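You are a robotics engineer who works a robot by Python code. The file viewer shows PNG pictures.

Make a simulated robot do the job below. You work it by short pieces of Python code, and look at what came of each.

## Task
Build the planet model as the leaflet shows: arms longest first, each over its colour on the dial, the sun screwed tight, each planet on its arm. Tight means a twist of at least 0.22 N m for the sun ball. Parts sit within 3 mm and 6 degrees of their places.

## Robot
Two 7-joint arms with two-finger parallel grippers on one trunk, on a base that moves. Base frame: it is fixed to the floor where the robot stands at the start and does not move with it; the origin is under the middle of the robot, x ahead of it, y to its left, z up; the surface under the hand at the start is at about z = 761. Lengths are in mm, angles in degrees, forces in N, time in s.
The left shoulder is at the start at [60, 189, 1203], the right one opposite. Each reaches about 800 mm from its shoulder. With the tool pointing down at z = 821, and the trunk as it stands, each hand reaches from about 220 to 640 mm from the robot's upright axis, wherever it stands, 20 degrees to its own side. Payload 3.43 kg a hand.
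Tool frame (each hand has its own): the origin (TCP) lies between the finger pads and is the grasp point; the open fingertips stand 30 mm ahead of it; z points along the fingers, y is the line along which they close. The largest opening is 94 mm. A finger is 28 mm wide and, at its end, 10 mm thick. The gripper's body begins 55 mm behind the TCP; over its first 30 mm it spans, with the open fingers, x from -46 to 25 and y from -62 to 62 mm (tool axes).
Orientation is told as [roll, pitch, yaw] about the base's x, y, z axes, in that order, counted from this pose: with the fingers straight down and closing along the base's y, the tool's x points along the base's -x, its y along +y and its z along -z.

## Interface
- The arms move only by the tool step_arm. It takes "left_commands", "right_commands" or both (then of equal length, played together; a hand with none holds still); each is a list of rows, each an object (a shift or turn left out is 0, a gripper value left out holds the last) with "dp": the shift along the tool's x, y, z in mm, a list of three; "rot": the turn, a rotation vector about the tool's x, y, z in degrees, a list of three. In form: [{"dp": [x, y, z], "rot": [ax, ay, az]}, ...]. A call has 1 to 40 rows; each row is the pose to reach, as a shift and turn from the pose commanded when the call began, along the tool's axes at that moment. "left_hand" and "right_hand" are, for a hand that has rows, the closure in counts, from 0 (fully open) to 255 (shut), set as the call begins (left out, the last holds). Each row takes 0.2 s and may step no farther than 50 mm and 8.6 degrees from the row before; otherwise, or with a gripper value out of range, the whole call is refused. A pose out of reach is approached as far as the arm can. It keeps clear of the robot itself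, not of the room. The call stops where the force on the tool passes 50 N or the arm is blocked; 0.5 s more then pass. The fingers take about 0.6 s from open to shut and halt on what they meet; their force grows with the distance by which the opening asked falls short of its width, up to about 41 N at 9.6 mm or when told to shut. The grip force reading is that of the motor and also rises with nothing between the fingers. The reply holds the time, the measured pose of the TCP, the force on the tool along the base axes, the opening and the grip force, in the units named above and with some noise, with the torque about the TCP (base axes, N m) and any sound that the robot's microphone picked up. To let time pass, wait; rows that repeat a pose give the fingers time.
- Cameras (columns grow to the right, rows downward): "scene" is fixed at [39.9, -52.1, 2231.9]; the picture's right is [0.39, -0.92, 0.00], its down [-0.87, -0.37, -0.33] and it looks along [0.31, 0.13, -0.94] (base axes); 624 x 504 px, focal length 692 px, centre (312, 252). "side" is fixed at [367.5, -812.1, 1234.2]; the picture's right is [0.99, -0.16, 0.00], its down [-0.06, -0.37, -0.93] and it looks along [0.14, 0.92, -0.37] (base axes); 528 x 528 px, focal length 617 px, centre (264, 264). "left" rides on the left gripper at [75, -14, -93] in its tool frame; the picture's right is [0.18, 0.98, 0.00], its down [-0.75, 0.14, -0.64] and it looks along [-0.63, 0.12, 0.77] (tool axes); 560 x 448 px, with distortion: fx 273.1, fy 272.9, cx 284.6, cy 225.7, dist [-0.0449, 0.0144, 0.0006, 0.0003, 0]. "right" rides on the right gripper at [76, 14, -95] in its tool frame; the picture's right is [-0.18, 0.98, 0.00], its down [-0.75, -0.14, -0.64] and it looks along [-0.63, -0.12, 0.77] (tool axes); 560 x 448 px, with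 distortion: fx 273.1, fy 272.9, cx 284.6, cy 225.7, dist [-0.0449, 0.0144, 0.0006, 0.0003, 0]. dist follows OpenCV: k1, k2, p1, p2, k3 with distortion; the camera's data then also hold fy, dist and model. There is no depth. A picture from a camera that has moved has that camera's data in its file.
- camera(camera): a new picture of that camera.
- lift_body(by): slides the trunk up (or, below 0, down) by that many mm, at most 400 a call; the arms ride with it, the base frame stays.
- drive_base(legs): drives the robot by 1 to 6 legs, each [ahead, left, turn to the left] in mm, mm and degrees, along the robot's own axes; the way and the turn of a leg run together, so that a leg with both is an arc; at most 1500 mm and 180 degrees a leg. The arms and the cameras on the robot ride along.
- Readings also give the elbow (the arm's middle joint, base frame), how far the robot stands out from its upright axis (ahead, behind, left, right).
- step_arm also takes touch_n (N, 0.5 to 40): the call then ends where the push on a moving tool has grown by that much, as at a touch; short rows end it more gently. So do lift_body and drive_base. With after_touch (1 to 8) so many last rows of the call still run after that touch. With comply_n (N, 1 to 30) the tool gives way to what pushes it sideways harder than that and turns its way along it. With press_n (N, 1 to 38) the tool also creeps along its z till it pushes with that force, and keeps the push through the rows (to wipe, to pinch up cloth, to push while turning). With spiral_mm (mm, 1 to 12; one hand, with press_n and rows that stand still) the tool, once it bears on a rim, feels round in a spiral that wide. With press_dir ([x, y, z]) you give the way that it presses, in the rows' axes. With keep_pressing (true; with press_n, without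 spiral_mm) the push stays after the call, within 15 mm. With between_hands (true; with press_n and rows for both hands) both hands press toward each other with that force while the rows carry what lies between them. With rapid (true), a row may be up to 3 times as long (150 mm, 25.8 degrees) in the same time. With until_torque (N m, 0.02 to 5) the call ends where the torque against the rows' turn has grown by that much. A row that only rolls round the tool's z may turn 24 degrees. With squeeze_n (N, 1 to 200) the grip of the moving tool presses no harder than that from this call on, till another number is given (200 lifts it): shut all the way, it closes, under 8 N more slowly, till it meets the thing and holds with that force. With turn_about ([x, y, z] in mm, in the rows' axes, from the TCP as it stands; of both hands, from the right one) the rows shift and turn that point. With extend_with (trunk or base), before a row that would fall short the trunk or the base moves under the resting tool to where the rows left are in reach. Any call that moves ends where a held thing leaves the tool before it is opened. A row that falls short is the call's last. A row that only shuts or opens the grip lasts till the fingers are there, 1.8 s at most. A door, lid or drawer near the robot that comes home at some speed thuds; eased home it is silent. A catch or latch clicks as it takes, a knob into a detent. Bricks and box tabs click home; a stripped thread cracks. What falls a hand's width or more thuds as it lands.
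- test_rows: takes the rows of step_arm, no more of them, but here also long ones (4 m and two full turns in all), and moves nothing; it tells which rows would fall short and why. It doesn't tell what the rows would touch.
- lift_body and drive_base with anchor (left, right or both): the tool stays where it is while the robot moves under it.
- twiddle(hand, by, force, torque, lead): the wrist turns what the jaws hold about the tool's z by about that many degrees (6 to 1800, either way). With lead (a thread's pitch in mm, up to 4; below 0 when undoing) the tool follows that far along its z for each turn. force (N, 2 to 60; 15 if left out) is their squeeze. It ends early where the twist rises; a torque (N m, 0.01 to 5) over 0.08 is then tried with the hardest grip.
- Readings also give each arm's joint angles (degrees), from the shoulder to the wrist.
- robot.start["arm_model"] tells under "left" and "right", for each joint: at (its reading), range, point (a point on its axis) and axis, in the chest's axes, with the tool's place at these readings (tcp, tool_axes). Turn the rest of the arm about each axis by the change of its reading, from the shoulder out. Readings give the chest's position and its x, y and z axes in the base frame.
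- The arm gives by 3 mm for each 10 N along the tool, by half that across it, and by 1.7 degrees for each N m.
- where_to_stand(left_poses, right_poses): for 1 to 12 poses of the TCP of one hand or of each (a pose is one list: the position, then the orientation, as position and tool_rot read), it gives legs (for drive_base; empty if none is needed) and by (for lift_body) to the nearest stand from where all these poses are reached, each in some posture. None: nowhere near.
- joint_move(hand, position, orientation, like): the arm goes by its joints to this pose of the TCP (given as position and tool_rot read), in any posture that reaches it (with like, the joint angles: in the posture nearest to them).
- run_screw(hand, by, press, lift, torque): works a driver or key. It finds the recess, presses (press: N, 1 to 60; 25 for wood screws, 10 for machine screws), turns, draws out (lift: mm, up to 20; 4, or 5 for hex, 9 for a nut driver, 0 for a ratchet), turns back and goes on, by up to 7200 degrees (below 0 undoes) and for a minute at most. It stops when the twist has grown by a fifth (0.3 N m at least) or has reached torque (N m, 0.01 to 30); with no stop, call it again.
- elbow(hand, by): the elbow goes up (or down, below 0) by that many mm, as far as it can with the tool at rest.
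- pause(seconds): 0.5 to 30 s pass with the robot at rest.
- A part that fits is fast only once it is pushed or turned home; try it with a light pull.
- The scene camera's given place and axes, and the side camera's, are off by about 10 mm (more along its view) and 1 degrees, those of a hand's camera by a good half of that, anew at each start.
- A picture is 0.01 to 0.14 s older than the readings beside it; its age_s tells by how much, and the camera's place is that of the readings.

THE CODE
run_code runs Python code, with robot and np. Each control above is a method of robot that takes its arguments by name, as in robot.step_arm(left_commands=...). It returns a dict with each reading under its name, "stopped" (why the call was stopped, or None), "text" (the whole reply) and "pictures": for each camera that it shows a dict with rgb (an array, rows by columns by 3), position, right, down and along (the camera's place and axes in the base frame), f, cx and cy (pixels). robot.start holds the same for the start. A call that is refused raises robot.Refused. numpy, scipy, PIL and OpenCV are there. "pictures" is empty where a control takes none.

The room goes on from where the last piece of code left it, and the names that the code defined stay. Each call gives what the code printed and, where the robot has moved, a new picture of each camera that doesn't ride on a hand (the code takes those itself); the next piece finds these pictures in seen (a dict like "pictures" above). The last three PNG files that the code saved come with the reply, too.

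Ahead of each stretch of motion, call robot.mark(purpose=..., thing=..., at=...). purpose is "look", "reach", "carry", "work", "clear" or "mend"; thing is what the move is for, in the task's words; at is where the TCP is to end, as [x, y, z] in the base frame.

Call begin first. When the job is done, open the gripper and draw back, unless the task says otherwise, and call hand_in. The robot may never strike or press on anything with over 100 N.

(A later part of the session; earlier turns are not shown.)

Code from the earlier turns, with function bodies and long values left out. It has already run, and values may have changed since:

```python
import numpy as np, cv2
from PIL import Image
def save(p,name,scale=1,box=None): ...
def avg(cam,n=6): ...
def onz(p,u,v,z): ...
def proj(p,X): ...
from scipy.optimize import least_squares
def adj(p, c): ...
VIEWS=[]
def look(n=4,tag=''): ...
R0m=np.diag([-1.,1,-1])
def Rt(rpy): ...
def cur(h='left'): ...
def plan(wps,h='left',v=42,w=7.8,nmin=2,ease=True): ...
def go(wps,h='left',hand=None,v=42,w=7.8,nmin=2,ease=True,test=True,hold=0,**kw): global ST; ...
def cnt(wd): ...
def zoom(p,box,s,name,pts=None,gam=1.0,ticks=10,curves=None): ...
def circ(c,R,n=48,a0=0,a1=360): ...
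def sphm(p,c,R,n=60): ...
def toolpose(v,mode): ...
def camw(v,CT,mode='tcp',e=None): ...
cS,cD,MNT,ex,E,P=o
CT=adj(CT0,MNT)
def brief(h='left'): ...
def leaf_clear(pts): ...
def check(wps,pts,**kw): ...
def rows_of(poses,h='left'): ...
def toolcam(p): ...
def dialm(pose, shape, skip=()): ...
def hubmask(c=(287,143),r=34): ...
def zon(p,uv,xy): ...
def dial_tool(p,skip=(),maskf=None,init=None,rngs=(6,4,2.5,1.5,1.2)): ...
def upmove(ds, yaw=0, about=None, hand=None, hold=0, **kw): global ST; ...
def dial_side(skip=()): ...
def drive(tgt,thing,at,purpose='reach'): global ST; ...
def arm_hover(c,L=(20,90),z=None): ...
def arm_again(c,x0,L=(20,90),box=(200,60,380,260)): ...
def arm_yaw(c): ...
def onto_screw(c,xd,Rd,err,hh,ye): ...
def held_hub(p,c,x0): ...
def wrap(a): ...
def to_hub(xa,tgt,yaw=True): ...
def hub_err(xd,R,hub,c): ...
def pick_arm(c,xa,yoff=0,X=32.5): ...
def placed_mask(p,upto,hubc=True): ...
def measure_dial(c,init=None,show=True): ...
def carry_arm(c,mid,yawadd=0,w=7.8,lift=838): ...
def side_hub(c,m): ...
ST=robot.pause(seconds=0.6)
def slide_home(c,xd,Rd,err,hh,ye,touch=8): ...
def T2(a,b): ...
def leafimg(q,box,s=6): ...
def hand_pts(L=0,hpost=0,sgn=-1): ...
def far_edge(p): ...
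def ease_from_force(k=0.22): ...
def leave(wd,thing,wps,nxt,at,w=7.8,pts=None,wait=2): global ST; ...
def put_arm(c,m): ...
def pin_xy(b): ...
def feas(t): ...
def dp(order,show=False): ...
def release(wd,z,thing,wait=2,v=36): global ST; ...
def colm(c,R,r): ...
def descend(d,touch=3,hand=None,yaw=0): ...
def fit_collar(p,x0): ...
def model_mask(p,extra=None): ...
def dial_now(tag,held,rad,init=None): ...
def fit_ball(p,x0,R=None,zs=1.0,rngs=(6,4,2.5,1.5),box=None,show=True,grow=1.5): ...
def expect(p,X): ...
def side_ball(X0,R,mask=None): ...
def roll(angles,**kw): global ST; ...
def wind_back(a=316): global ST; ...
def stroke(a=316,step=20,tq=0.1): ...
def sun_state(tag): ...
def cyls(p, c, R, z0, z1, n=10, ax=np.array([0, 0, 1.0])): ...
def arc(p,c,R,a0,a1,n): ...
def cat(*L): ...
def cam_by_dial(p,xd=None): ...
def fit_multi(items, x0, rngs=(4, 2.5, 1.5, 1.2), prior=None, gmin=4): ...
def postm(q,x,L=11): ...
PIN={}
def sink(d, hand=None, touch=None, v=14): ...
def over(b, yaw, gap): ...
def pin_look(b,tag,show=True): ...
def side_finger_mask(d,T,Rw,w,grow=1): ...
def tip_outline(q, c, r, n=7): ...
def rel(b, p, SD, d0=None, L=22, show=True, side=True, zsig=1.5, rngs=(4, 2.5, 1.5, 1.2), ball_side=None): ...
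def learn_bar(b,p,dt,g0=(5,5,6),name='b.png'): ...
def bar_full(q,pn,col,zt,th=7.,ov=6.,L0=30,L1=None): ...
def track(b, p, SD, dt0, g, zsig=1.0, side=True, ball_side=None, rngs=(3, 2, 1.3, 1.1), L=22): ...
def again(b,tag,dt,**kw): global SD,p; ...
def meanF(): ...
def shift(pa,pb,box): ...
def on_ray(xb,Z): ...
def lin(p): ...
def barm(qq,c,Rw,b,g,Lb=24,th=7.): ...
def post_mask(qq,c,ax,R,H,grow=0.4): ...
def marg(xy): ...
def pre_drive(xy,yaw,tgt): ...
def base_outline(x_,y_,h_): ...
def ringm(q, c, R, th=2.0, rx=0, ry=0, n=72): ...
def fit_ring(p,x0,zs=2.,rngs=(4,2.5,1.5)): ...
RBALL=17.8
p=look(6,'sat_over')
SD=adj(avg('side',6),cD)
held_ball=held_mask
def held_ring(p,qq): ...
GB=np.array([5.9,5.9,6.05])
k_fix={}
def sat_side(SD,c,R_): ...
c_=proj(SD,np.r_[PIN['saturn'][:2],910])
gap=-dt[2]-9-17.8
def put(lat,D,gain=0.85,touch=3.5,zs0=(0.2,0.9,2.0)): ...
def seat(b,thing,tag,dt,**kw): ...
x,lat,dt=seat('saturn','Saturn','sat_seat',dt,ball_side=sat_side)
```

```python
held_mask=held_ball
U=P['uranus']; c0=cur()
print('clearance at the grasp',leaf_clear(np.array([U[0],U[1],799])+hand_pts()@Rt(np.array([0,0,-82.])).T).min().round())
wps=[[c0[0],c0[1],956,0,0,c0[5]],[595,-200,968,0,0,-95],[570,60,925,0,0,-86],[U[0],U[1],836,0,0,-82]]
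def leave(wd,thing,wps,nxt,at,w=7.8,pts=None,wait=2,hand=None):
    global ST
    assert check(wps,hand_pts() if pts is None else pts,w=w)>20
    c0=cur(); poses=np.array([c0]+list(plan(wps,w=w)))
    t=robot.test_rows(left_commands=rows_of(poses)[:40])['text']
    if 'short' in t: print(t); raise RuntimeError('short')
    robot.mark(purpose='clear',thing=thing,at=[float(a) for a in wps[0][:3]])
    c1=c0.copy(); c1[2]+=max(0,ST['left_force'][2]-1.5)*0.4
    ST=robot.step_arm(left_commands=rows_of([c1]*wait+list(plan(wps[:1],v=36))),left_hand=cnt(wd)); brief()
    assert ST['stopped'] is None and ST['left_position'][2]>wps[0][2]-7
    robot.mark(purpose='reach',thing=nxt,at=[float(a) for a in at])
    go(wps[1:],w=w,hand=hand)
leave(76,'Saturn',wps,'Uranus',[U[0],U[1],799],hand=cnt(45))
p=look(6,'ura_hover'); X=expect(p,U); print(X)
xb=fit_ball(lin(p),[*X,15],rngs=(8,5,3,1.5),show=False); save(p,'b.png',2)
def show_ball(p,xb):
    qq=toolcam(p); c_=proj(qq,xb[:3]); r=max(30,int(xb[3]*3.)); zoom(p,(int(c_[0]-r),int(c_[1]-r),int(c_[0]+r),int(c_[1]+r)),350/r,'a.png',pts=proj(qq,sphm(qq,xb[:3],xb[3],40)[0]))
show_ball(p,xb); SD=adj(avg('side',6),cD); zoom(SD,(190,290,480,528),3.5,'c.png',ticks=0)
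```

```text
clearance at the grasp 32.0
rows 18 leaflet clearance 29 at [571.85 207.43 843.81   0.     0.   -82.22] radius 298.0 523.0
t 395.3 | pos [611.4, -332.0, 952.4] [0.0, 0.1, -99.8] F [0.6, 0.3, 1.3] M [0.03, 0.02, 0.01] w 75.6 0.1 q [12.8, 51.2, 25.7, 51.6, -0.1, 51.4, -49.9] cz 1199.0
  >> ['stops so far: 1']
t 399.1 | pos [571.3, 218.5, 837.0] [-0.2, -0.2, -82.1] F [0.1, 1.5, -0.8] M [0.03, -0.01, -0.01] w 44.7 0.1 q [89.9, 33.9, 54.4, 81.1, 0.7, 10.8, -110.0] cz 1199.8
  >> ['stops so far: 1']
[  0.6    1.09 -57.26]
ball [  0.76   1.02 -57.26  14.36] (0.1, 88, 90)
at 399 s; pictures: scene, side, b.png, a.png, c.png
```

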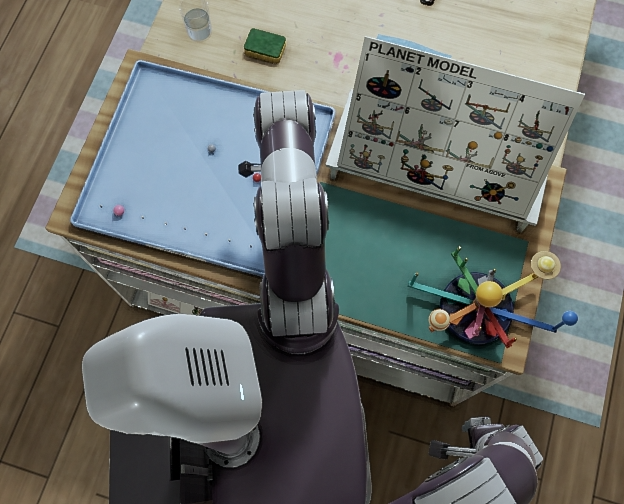

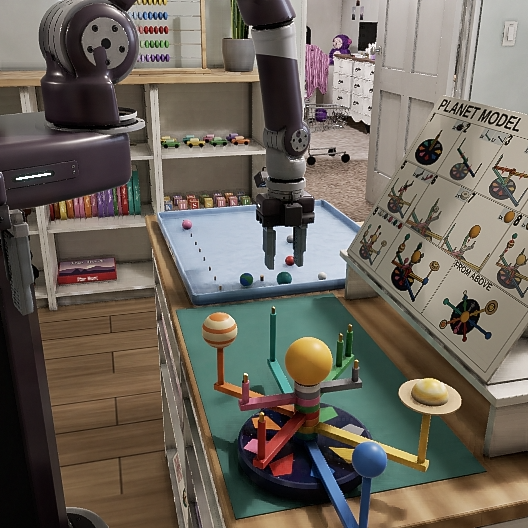

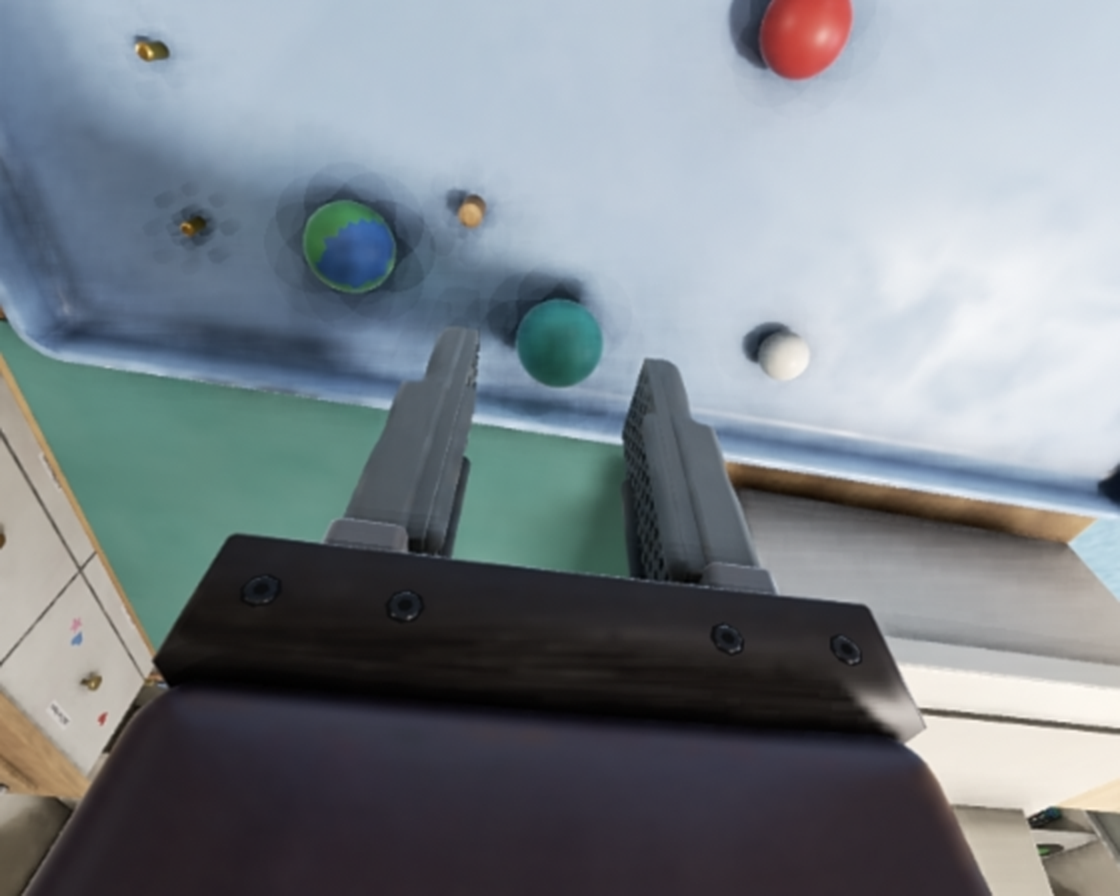

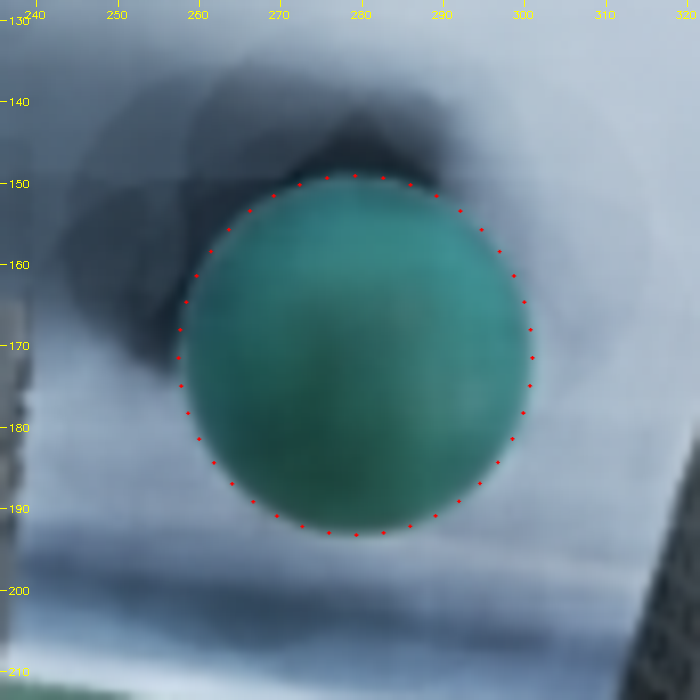

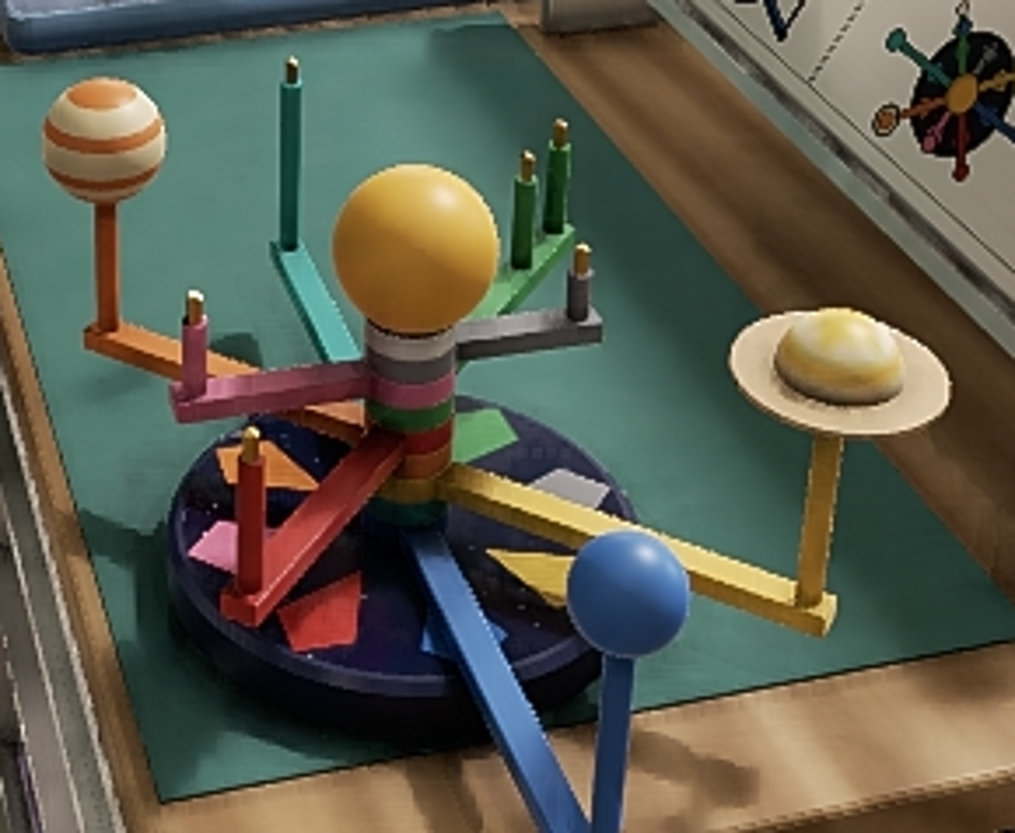

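```python
def fb(p,x0,R,zs=1.5,rngs=(4,2.5,1.5,1.2)):
    xb=fit_ball(lin(p),x0,R=R,zs=zs,rngs=rngs,show=False); show_ball(p,xb); return xb
sink([xb[0]*.6,xb[1]*.6,-37],hand=cnt(38))
p=look(6,'ura_low'); xb=fb(p,[0,0,xb[2]+37],14.5)
```

```text
t 400.3 | pos [571.5, 217.0, 798.2] [-0.3, -0.2, -82.1] F [0.6, -0.5, 0.8] M [-0.01, -0.02, -0.01] w 37.5 0.0 q [89.6, 41.8, 54.5, 75.5, 0.7, 8.5, -109.8] cz 1199.8
  >> ['stops so far: 1']
ball [ -0.14   0.05 -19.41  14.5 ] (0.21, 75, 90)
at 400 s; pictures: scene, side, a.png
```

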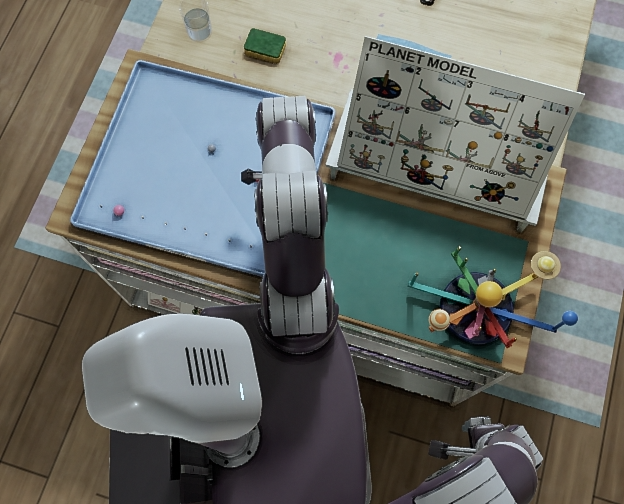

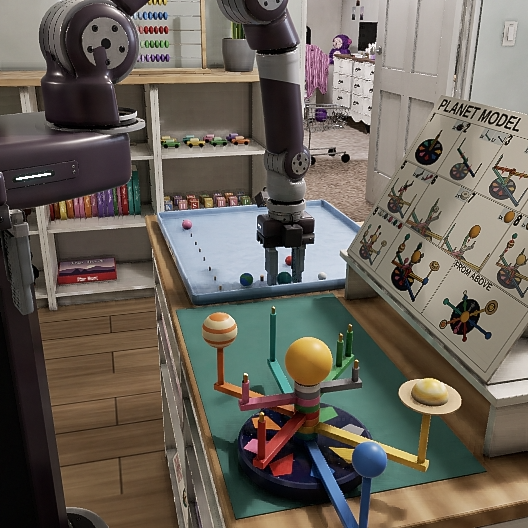

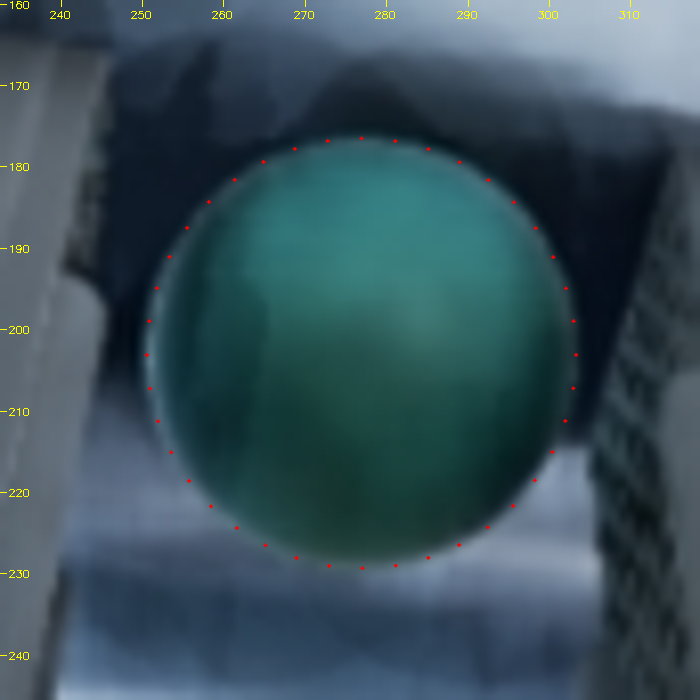

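```python
upmove([[0,0,0]],hand=255)
p=look(6,'ura_held'); RBALL=RHIDE=14.5; xb=fb(p,[xb[0],0,xb[2]],RBALL,rngs=(2.5,1.5,1.2)); HB=on_ray(xb,-20.0); print(HB)
assert 25<ST['left_width']<29
PIN['uranus'][2:4]=[872,881]
c0=cur(); e_=over('uranus',-95,18)
robot.mark(purpose='carry',thing='Uranus',at=[e_[0],e_[1],float(e_[2]-28)])
wps=[[c0[0]-1,c0[1],840,0,0,-82],[545,110,915,0,0,-87],[505,-60,940,0,0,-94],e_]
assert check(wps,hand_pts())>25
go(wps)
def arrive(b,tag,g=(5.9,5.9,6.05),**kw):
    global p,SD,GB
    p=look(6,tag); SD=adj(avg('side',6),cD); GB=np.array(g); Rw=Rt(p['rot'])@R0m
    a=fit_ball(lin(p),[*HB,RBALL],rngs=(2.5,1.5,1.2),show=False); print('held now',a.round(2),'before',HB.round(2))
    dt0=Rw.T@(PIN[b][:3]-(p['tcp']+[0.6,-1.6,2.8]+Rw@HB)); print('by reading',dt0.round(1))
    x,lat,dt=track(b,p,SD,dt0,GB,zsig=2.5,rngs=(6,4,2.5,1.5),**kw)
    x,lat,dt=track(b,p,SD,dt,GB,zsig=2.5,**kw); show_pin(b,x,dt); return x,lat,dt
def show_pin(b,x,dt):
    qq=toolcam(p); c=HB+dt; c_=proj(qq,c+[0,0,3]); R,r=PIN[b][4:6]; L=PIN[b][3]-PIN[b][2]; cs=((0,R),(0,r),(L-1,r))
    i1=zoom(p,(int(c_[0]-14),int(c_[1]-14),int(c_[0]-14)+28,int(c_[1]-14)+28),18,None,ticks=5,curves=[proj(qq,circ(c+[0,0,z],r_,30,0,372)[0]) for z,r_ in cs])
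    c_=proj(SD,x[:3]+[0,0,4]); i2=zoom(SD,(int(c_[0]-14),int(c_[1]-14),int(c_[0]-14)+28,int(c_[1]-14)+28),18,None,ticks=5,curves=[proj(SD,circ(x[:3]+[0,0,z],r_,30,0,372)[0]) for z,r_ in cs])
    Image.fromarray(np.hstack([i1,i2])).save('b.png')
x,lat,dt=arrive('uranus','ura_over')
```

```text
t 400.9 | pos [571.9, 216.8, 798.3] [-0.3, -0.2, -82.1] F [-0.8, -0.2, 0.0] M [0.01, 0.0, -0.02] w 26.9 40.6 q [89.5, 41.8, 54.4, 75.4, 0.5, 8.6, -109.5] cz 1199.8
  >> ['stops so far: 1']
ball [  0.93   0.34 -20.68  14.5 ] (0.16, 47, 90)
[  0.46   0.27 -20.  ]
rows 12 leaflet clearance 31 at [571.8  216.8  811.3   -0.19  -0.13 -82.04] radius 256.0 335.0
t 403.7 | pos [495.8, -95.3, 931.9] [0.2, -0.2, -94.7] F [-0.8, -0.7, -0.1] M [0.03, 0.02, 0.0] w 26.9 41.2 q [26.4, 8.5, 55.2, 104.0, -0.1, 12.0, -58.3] cz 1196.7
  >> ['stops so far: 1']
ball [  0.65  -0.04 -20.    14.57] (0.25, 42, 90)
held now [  0.65  -0.04 -20.    14.57] before [  0.46   0.27 -20.  ]
by reading [  0.3  -0.7 -42.7]
pin [495.81 -97.8  872.74] Rside 14.38 (0.21, 89, 124) | offset base [ -0.17  -1.52 -41.01] tool [ 1.52 -0.05] gap to tip 17.5
pin [495.83 -97.8  872.79] Rside 14.45 (0.24, 91, 128) | offset base [ -0.2   -1.47 -40.88] tool [ 1.49 -0.08] gap to tip 17.4
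at 404 s; pictures: scene, side, a.png, b.png
```

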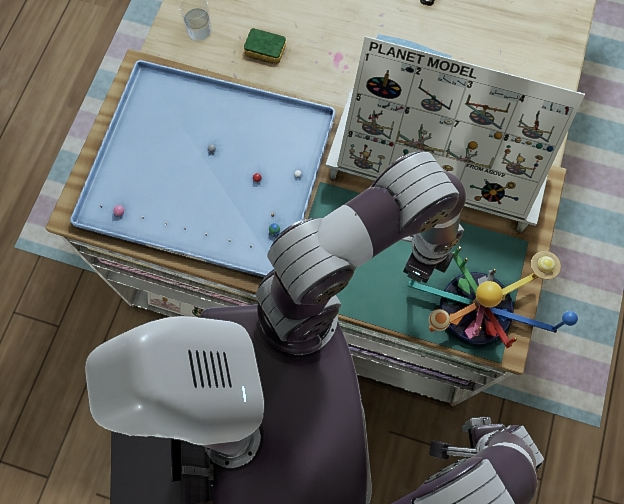

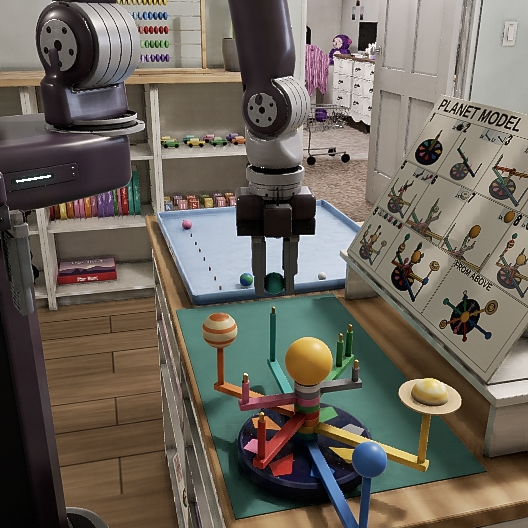

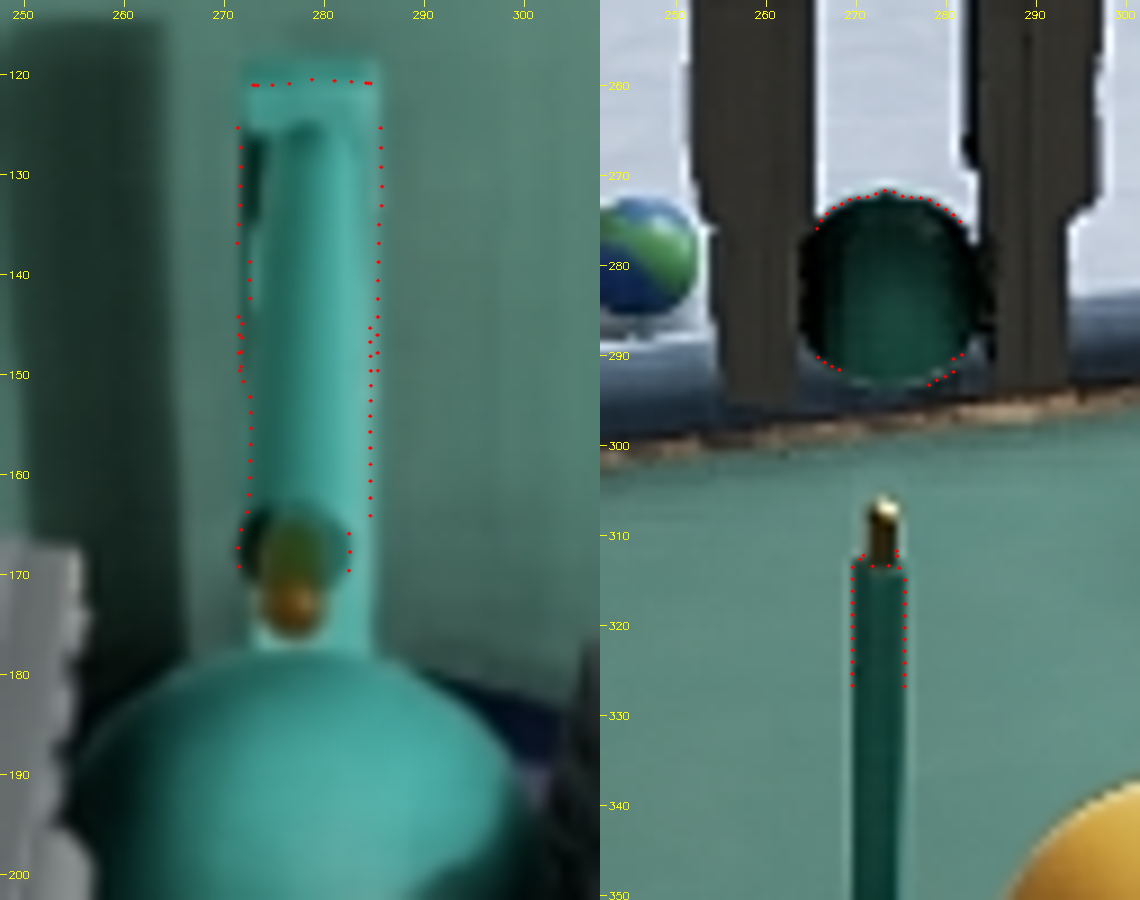

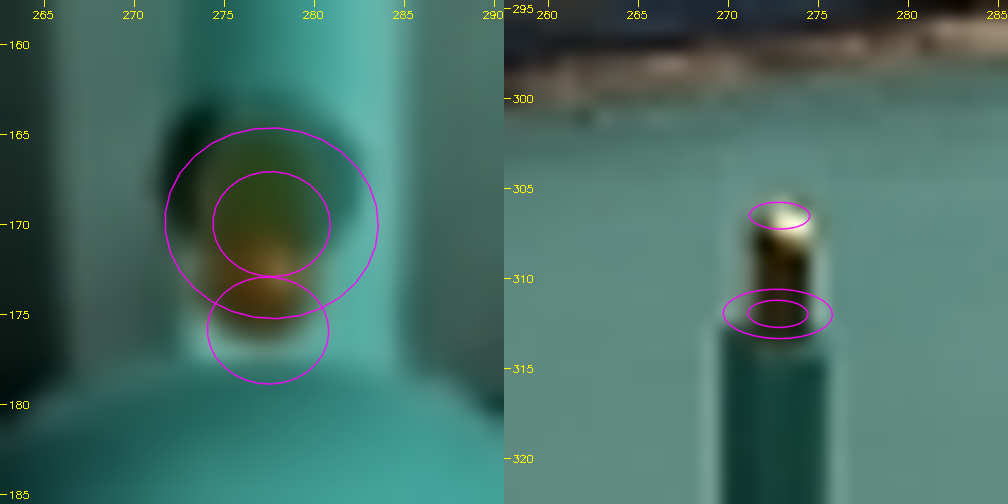

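```python
def manual(b,x,uv_h,uv_s,hb=None):
    qq=toolcam(p); Rw=Rt(p['rot'])@R0m; Pn=PIN[b]; cs=proj(SD,x[:3]-x[3:6])
    def r(y): return np.r_[proj(qq,HB+Rw.T@y[3:6])-uv_h,(proj(SD,y[:3])-uv_s)*.7,(proj(SD,y[:3]-y[3:6])-cs)*.7,(y[1]-Pn[1])*.3]
    s=least_squares(r,x[:6]); y=np.r_[s.x,x[6:]]; dt=Rw.T@y[3:6]; ax=Rw.T@[0,0,1.]; lat=dt-ax*(dt@ax)
    print('pin',y[:3].round(2),'offset base',y[3:6].round(2),'tool',lat[:2].round(2),'res',s.fun.round(2)); show_pin(b,y,dt); return y,lat,dt
HB=np.array([0.55,0.0,-20.])
x,lat,dt=manual('uranus',x,[276.9,167.6],[272.8,312.6])
PIN['uranus'][:3]=x[:3]; PIN['uranus'][3]=x[2]+9
GB=learn_bar('uranus',p,dt,g0=(6,6,6.2),name='a.png')
```

```text
pin [495.65 -97.88 871.83] offset base [ -0.45  -0.46 -42.35] tool [ 0.49 -0.42] res [ 0.05  0.01 -0.15  0.01  0.15 -0.01  0.  ]
bar [6.23 6.44 4.53] (0.14, 38, 39)
at 404 s; pictures: b.png, a.png
```

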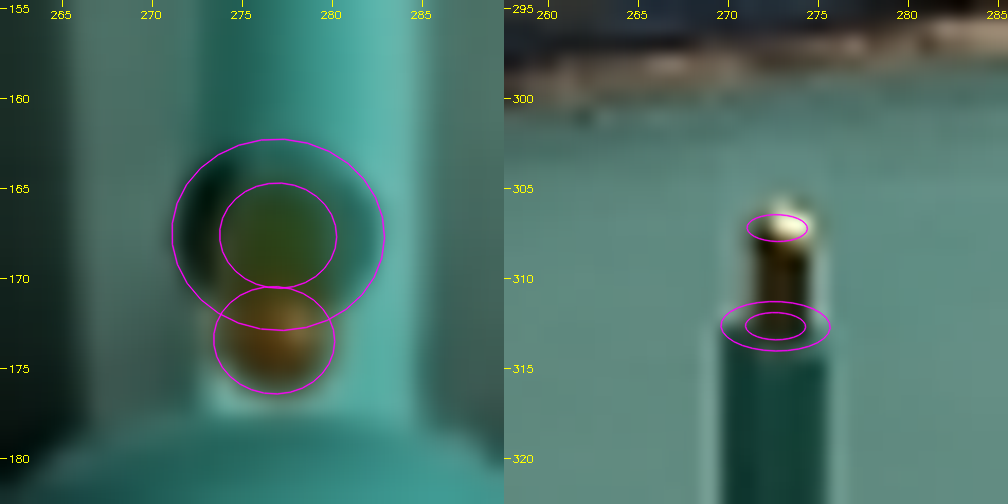

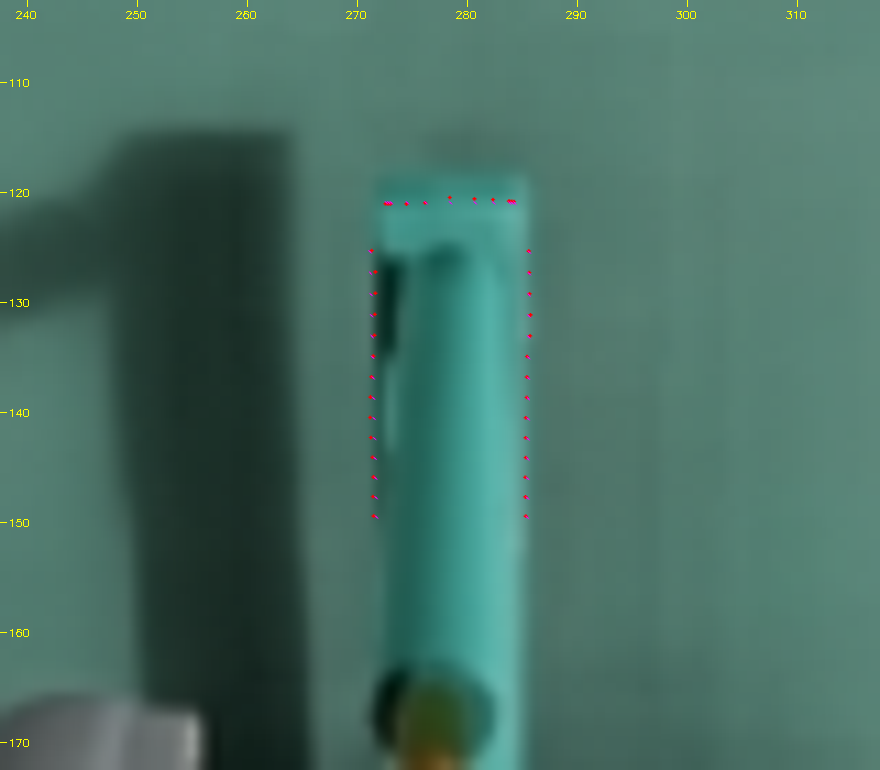

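```python
sink([lat[0]*.7,lat[1]*.7,-15.8],v=9)
x,lat,dt=again('uranus','ura_near',dt*[0,0,1],rngs=(2,1.5,1.2,1.1)); show_pin('uranus',x,dt)
```

```text
t 404.6 | pos [497.2, -95.8, 915.2] [0.1, -0.2, -94.7] F [0.1, -0.4, -0.3] M [-0.02, 0.01, 0.01] w 26.9 41.5 q [26.4, 11.4, 56.4, 101.9, 0.1, 9.9, -58.6] cz 1196.7
  >> ['stops so far: 1']
pin [495.82 -97.93 870.61] Rside 14.05 (0.14, 100, 125) | offset base [ -1.26  -0.59 -27.53] tool [ 0.69 -1.21] gap to tip 4.0
at 405 s; pictures: scene, side, a.png, b.png
```

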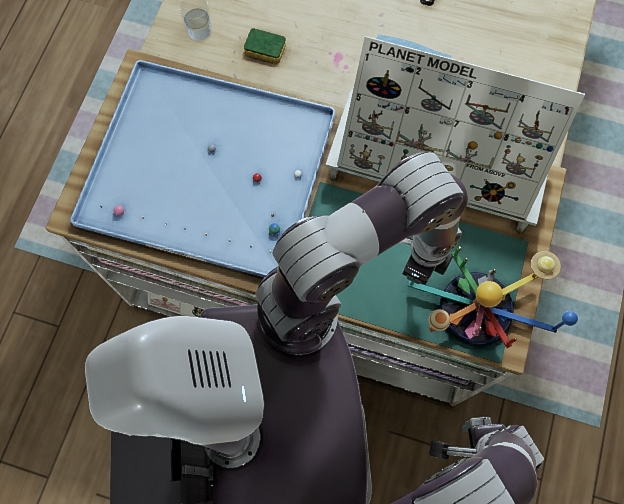

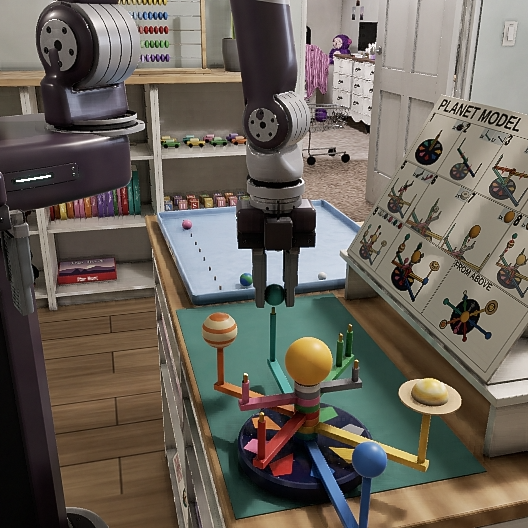

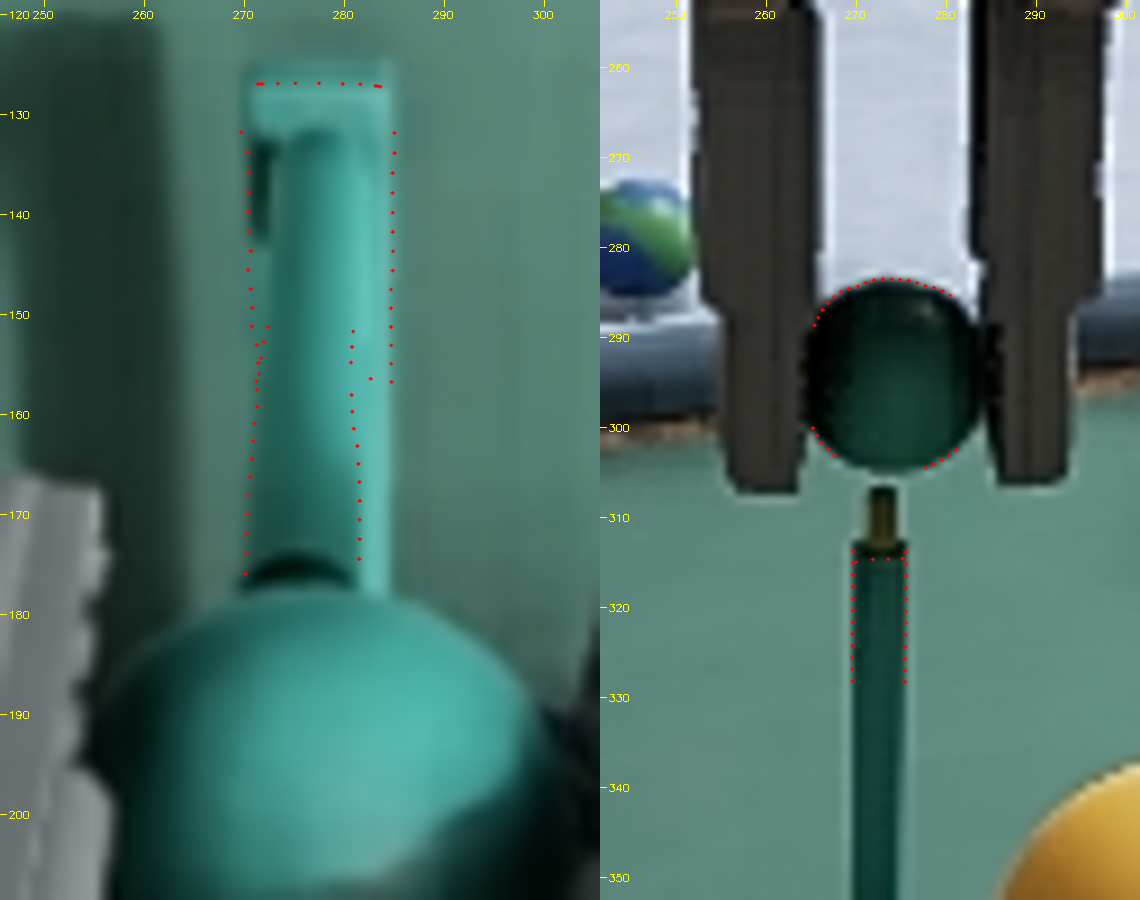

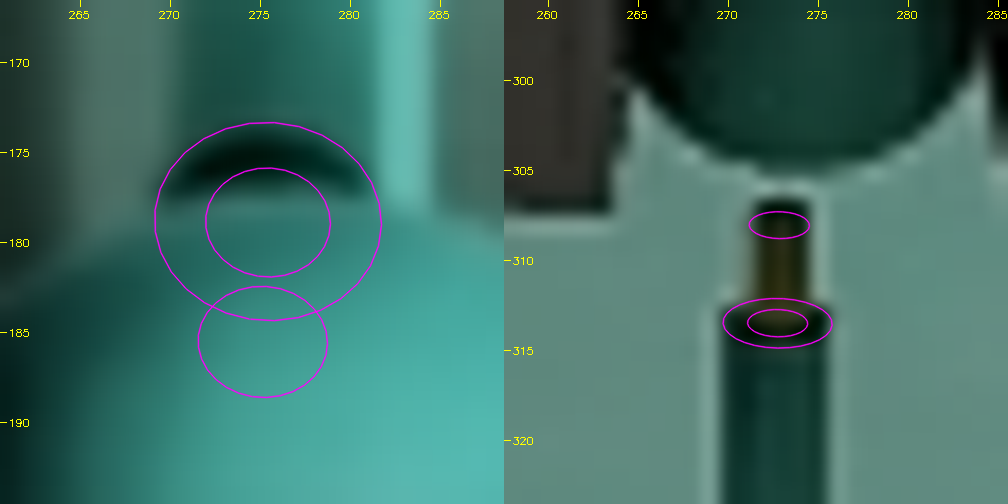

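```python
PIN['uranus'][2:4]=[870.8,880.8]
put(lat,16.0,gain=0.8)
x,lat,dt=again('uranus','ura_on',dt,rngs=(2,1.5,1.2,1.1))
```

```text
t 407.6 | pos [495.3, -96.5, 900.6] [0.2, -0.3, -94.7] F [1.8, 0.1, -0.3] M [-0.03, 0.01, -0.01] w 26.9 40.7 q [26.2, 13.7, 57.6, 100.5, 0.1, 7.9, -58.3] cz 1196.7
  >> ['stops so far: 1', "stopped in row 12 (left hand): the force on the tool changed by as much as was asked; the commanded pose now lies on the row's line, as far along as the tool got"]
pin [495.84 -97.92 870.7 ] Rside 14.01 (0.13, 77, 100) | offset base [  0.41  -0.72 -13.54] tool [0.68 0.47] gap to tip -11.0
at 408 s; pictures: scene, side, a.png
```

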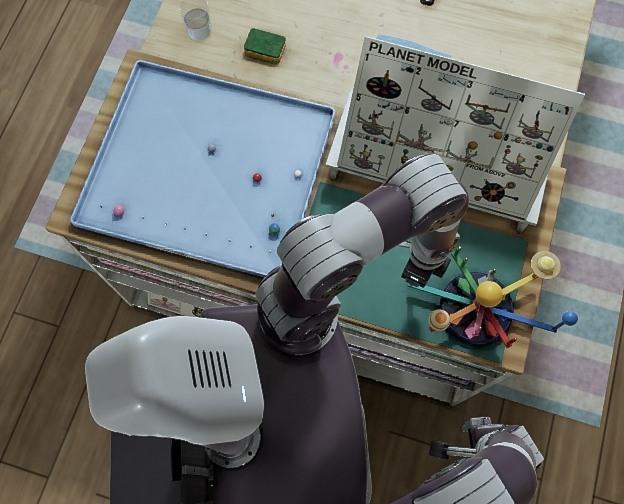

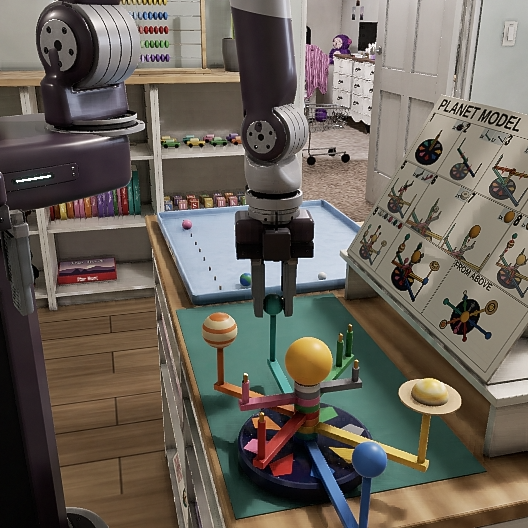

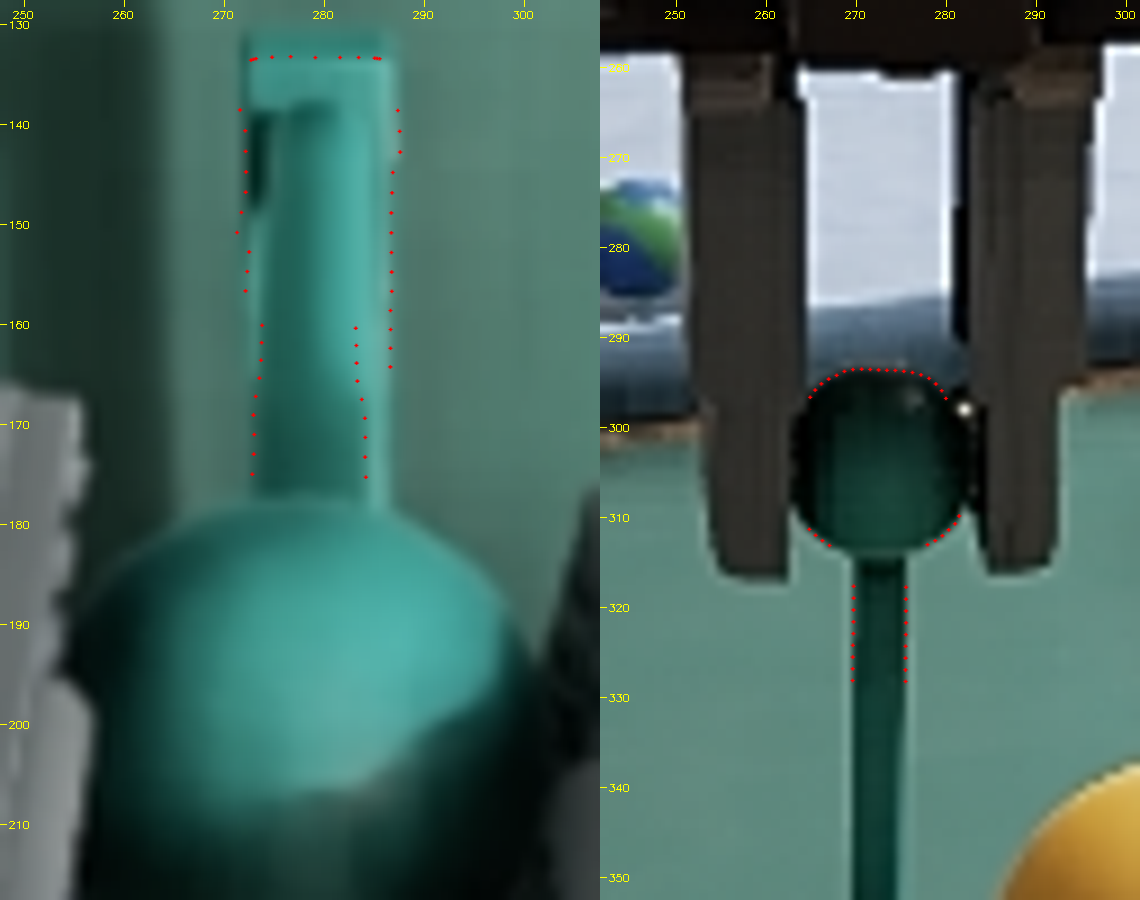

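```python
x,lat,dt=seat('uranus','Uranus','ura_seat',dt,rngs=(2,1.5,1.2,1.1))
M=P['moon']
for yw in range(-120,-30,10): print(yw,leaf_clear(np.array([M[0],M[1],797])+hand_pts()@Rt(np.array([0,0,float(yw)])).T).min().round(),end='; ')
V={v['tag']:v for v in VIEWS}; q=camw(V['ura_hover'],CT)
for uv,z in [((365,245),761),((532,271),761),((445,318),838),((560,332),838)]: print(uv,onz(q,*uv,z).round())
q=camw(V['sat_hover'],CT)
for uv,z in [((42,152),761),((41,150),761),((0,240),761),((0,170),838)]: print(uv,onz(q,*uv,z).round())
```

```text
t 408.4 | pos [495.5, -96.5, 900.5] [0.1, -0.3, -94.7] F [-0.1, 0.4, 6.8] M [-0.03, 0.08, -0.01] w 26.9 41.2 q [26.3, 13.9, 57.5, 100.3, 0.5, 8.0, -58.8] cz 1198.8
  >> ['stops so far: 1']
['left_mean force: [-1.37, -1.02, 5.81]']
pin [495.84 -97.95 870.64] Rside 14.02 (0.15, 82, 106) | offset base [  0.37  -0.76 -13.59] tool [0.73 0.43] gap to tip -10.9
-120 4.0; -110 10.0; -100 12.0; -90 15.0; -80 20.0; -70 14.0; -60 10.0; -50 10.0; -40 11.0; (365, 245) [673. 160. 761.]
(532, 271) [857. 182. 761.]
(445, 318) [709. 175. 838.]
(560, 332) [810. 186. 838.]
(42, 152) [672. 162. 761.]
(41, 150) [671. 161. 761.]
(0, 240) [819. 180. 761.]
(0, 170) [622. 169. 838.]
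at 408 s; pictures: scene, side, a.png
```

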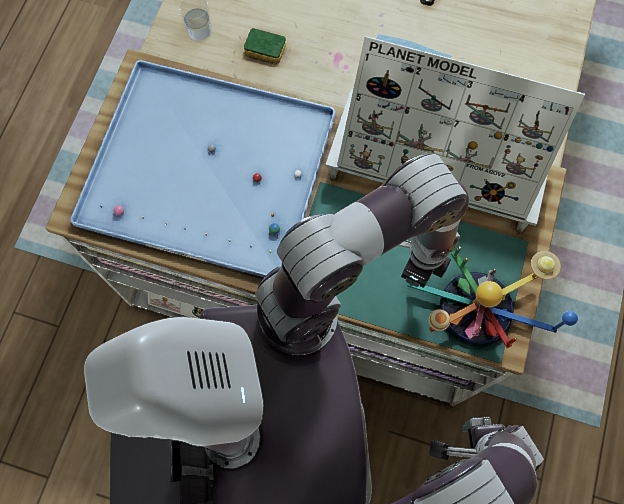

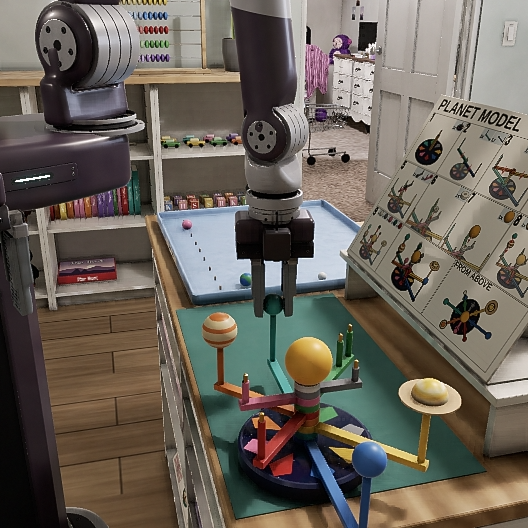

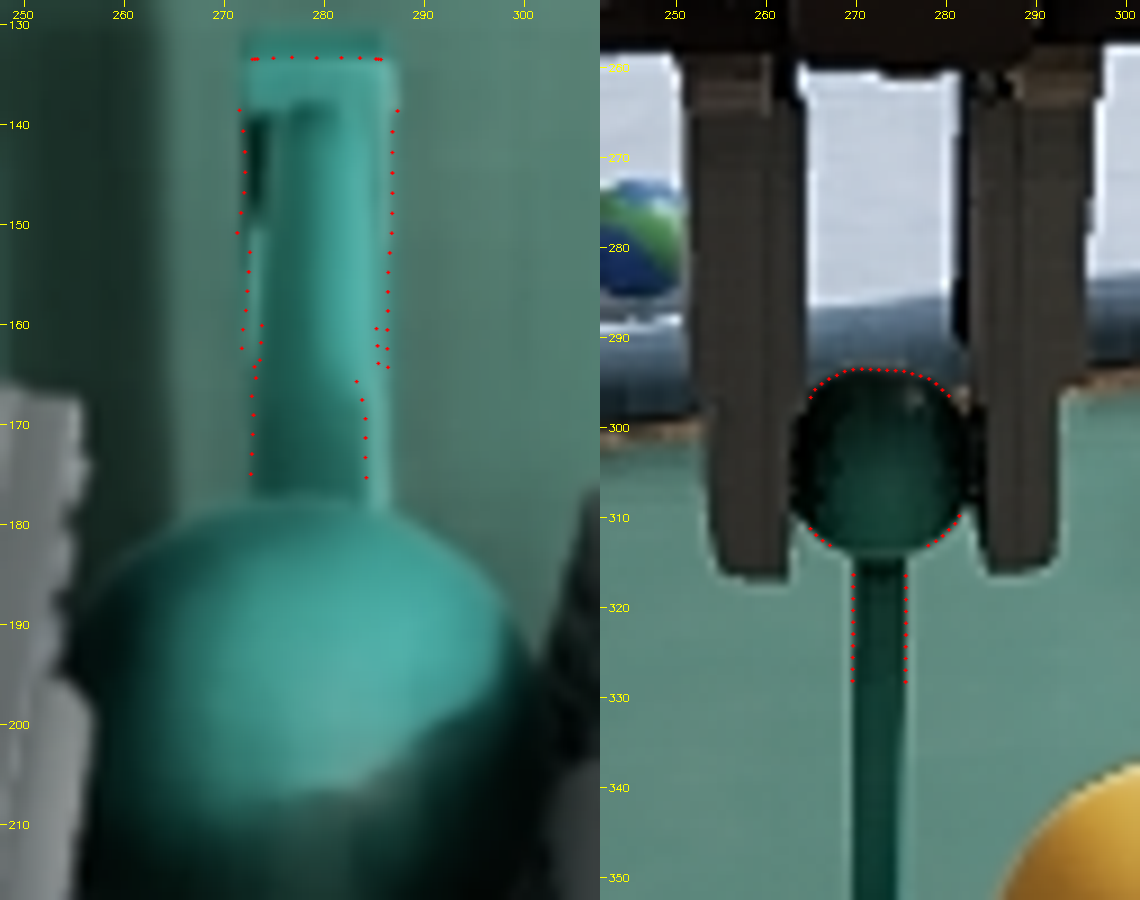

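```python
c0=cur()
wps=[[c0[0],c0[1],945,0,0,c0[5]],[535,110,925,0,0,-88],[600,232,868,0,0,-83],[M[0],M[1]+1,830,0,0,-82]]
leave(43,'Uranus',wps,'Moon',[M[0],M[1],797],hand=cnt(30))
p=look(6,'moon_hover'); X=expect(p,M); print(X)
xb=fit_ball(lin(p),[*X,8.3],rngs=(7,4,2.5,1.5),show=False); save(p,'b.png',2); show_ball(p,xb)
```

```text
rows 14 leaflet clearance 20 at [648.76 235.75 830.     0.     0.   -82.  ] radius 247.0 412.0
t 410.1 | pos [496.2, -97.1, 943.7] [-0.1, 0.3, -94.8] F [-0.3, -0.4, 0.3] M [-0.02, 0.0, 0.0] w 43.2 0.0 q [26.0, 6.8, 53.4, 105.3, -0.8, 14.6, -57.3] cz 1197.0
  >> ['stops so far: 1']
t 413.8 | pos [649.3, 235.0, 829.9] [0.1, -0.1, -82.0] F [-0.4, 0.3, 0.0] M [-0.03, 0.0, -0.05] w 30.1 0.1 q [87.2, 46.8, 42.0, 69.1, 0.7, 22.0, -107.2] cz 1196.2
  >> ['stops so far: 1']
[  0.07  -0.67 -56.06]
ball [  0.05  -0.8  -56.06   8.12] (0.16, 67, 90)
at 414 s; pictures: scene, side, b.png, a.png
```

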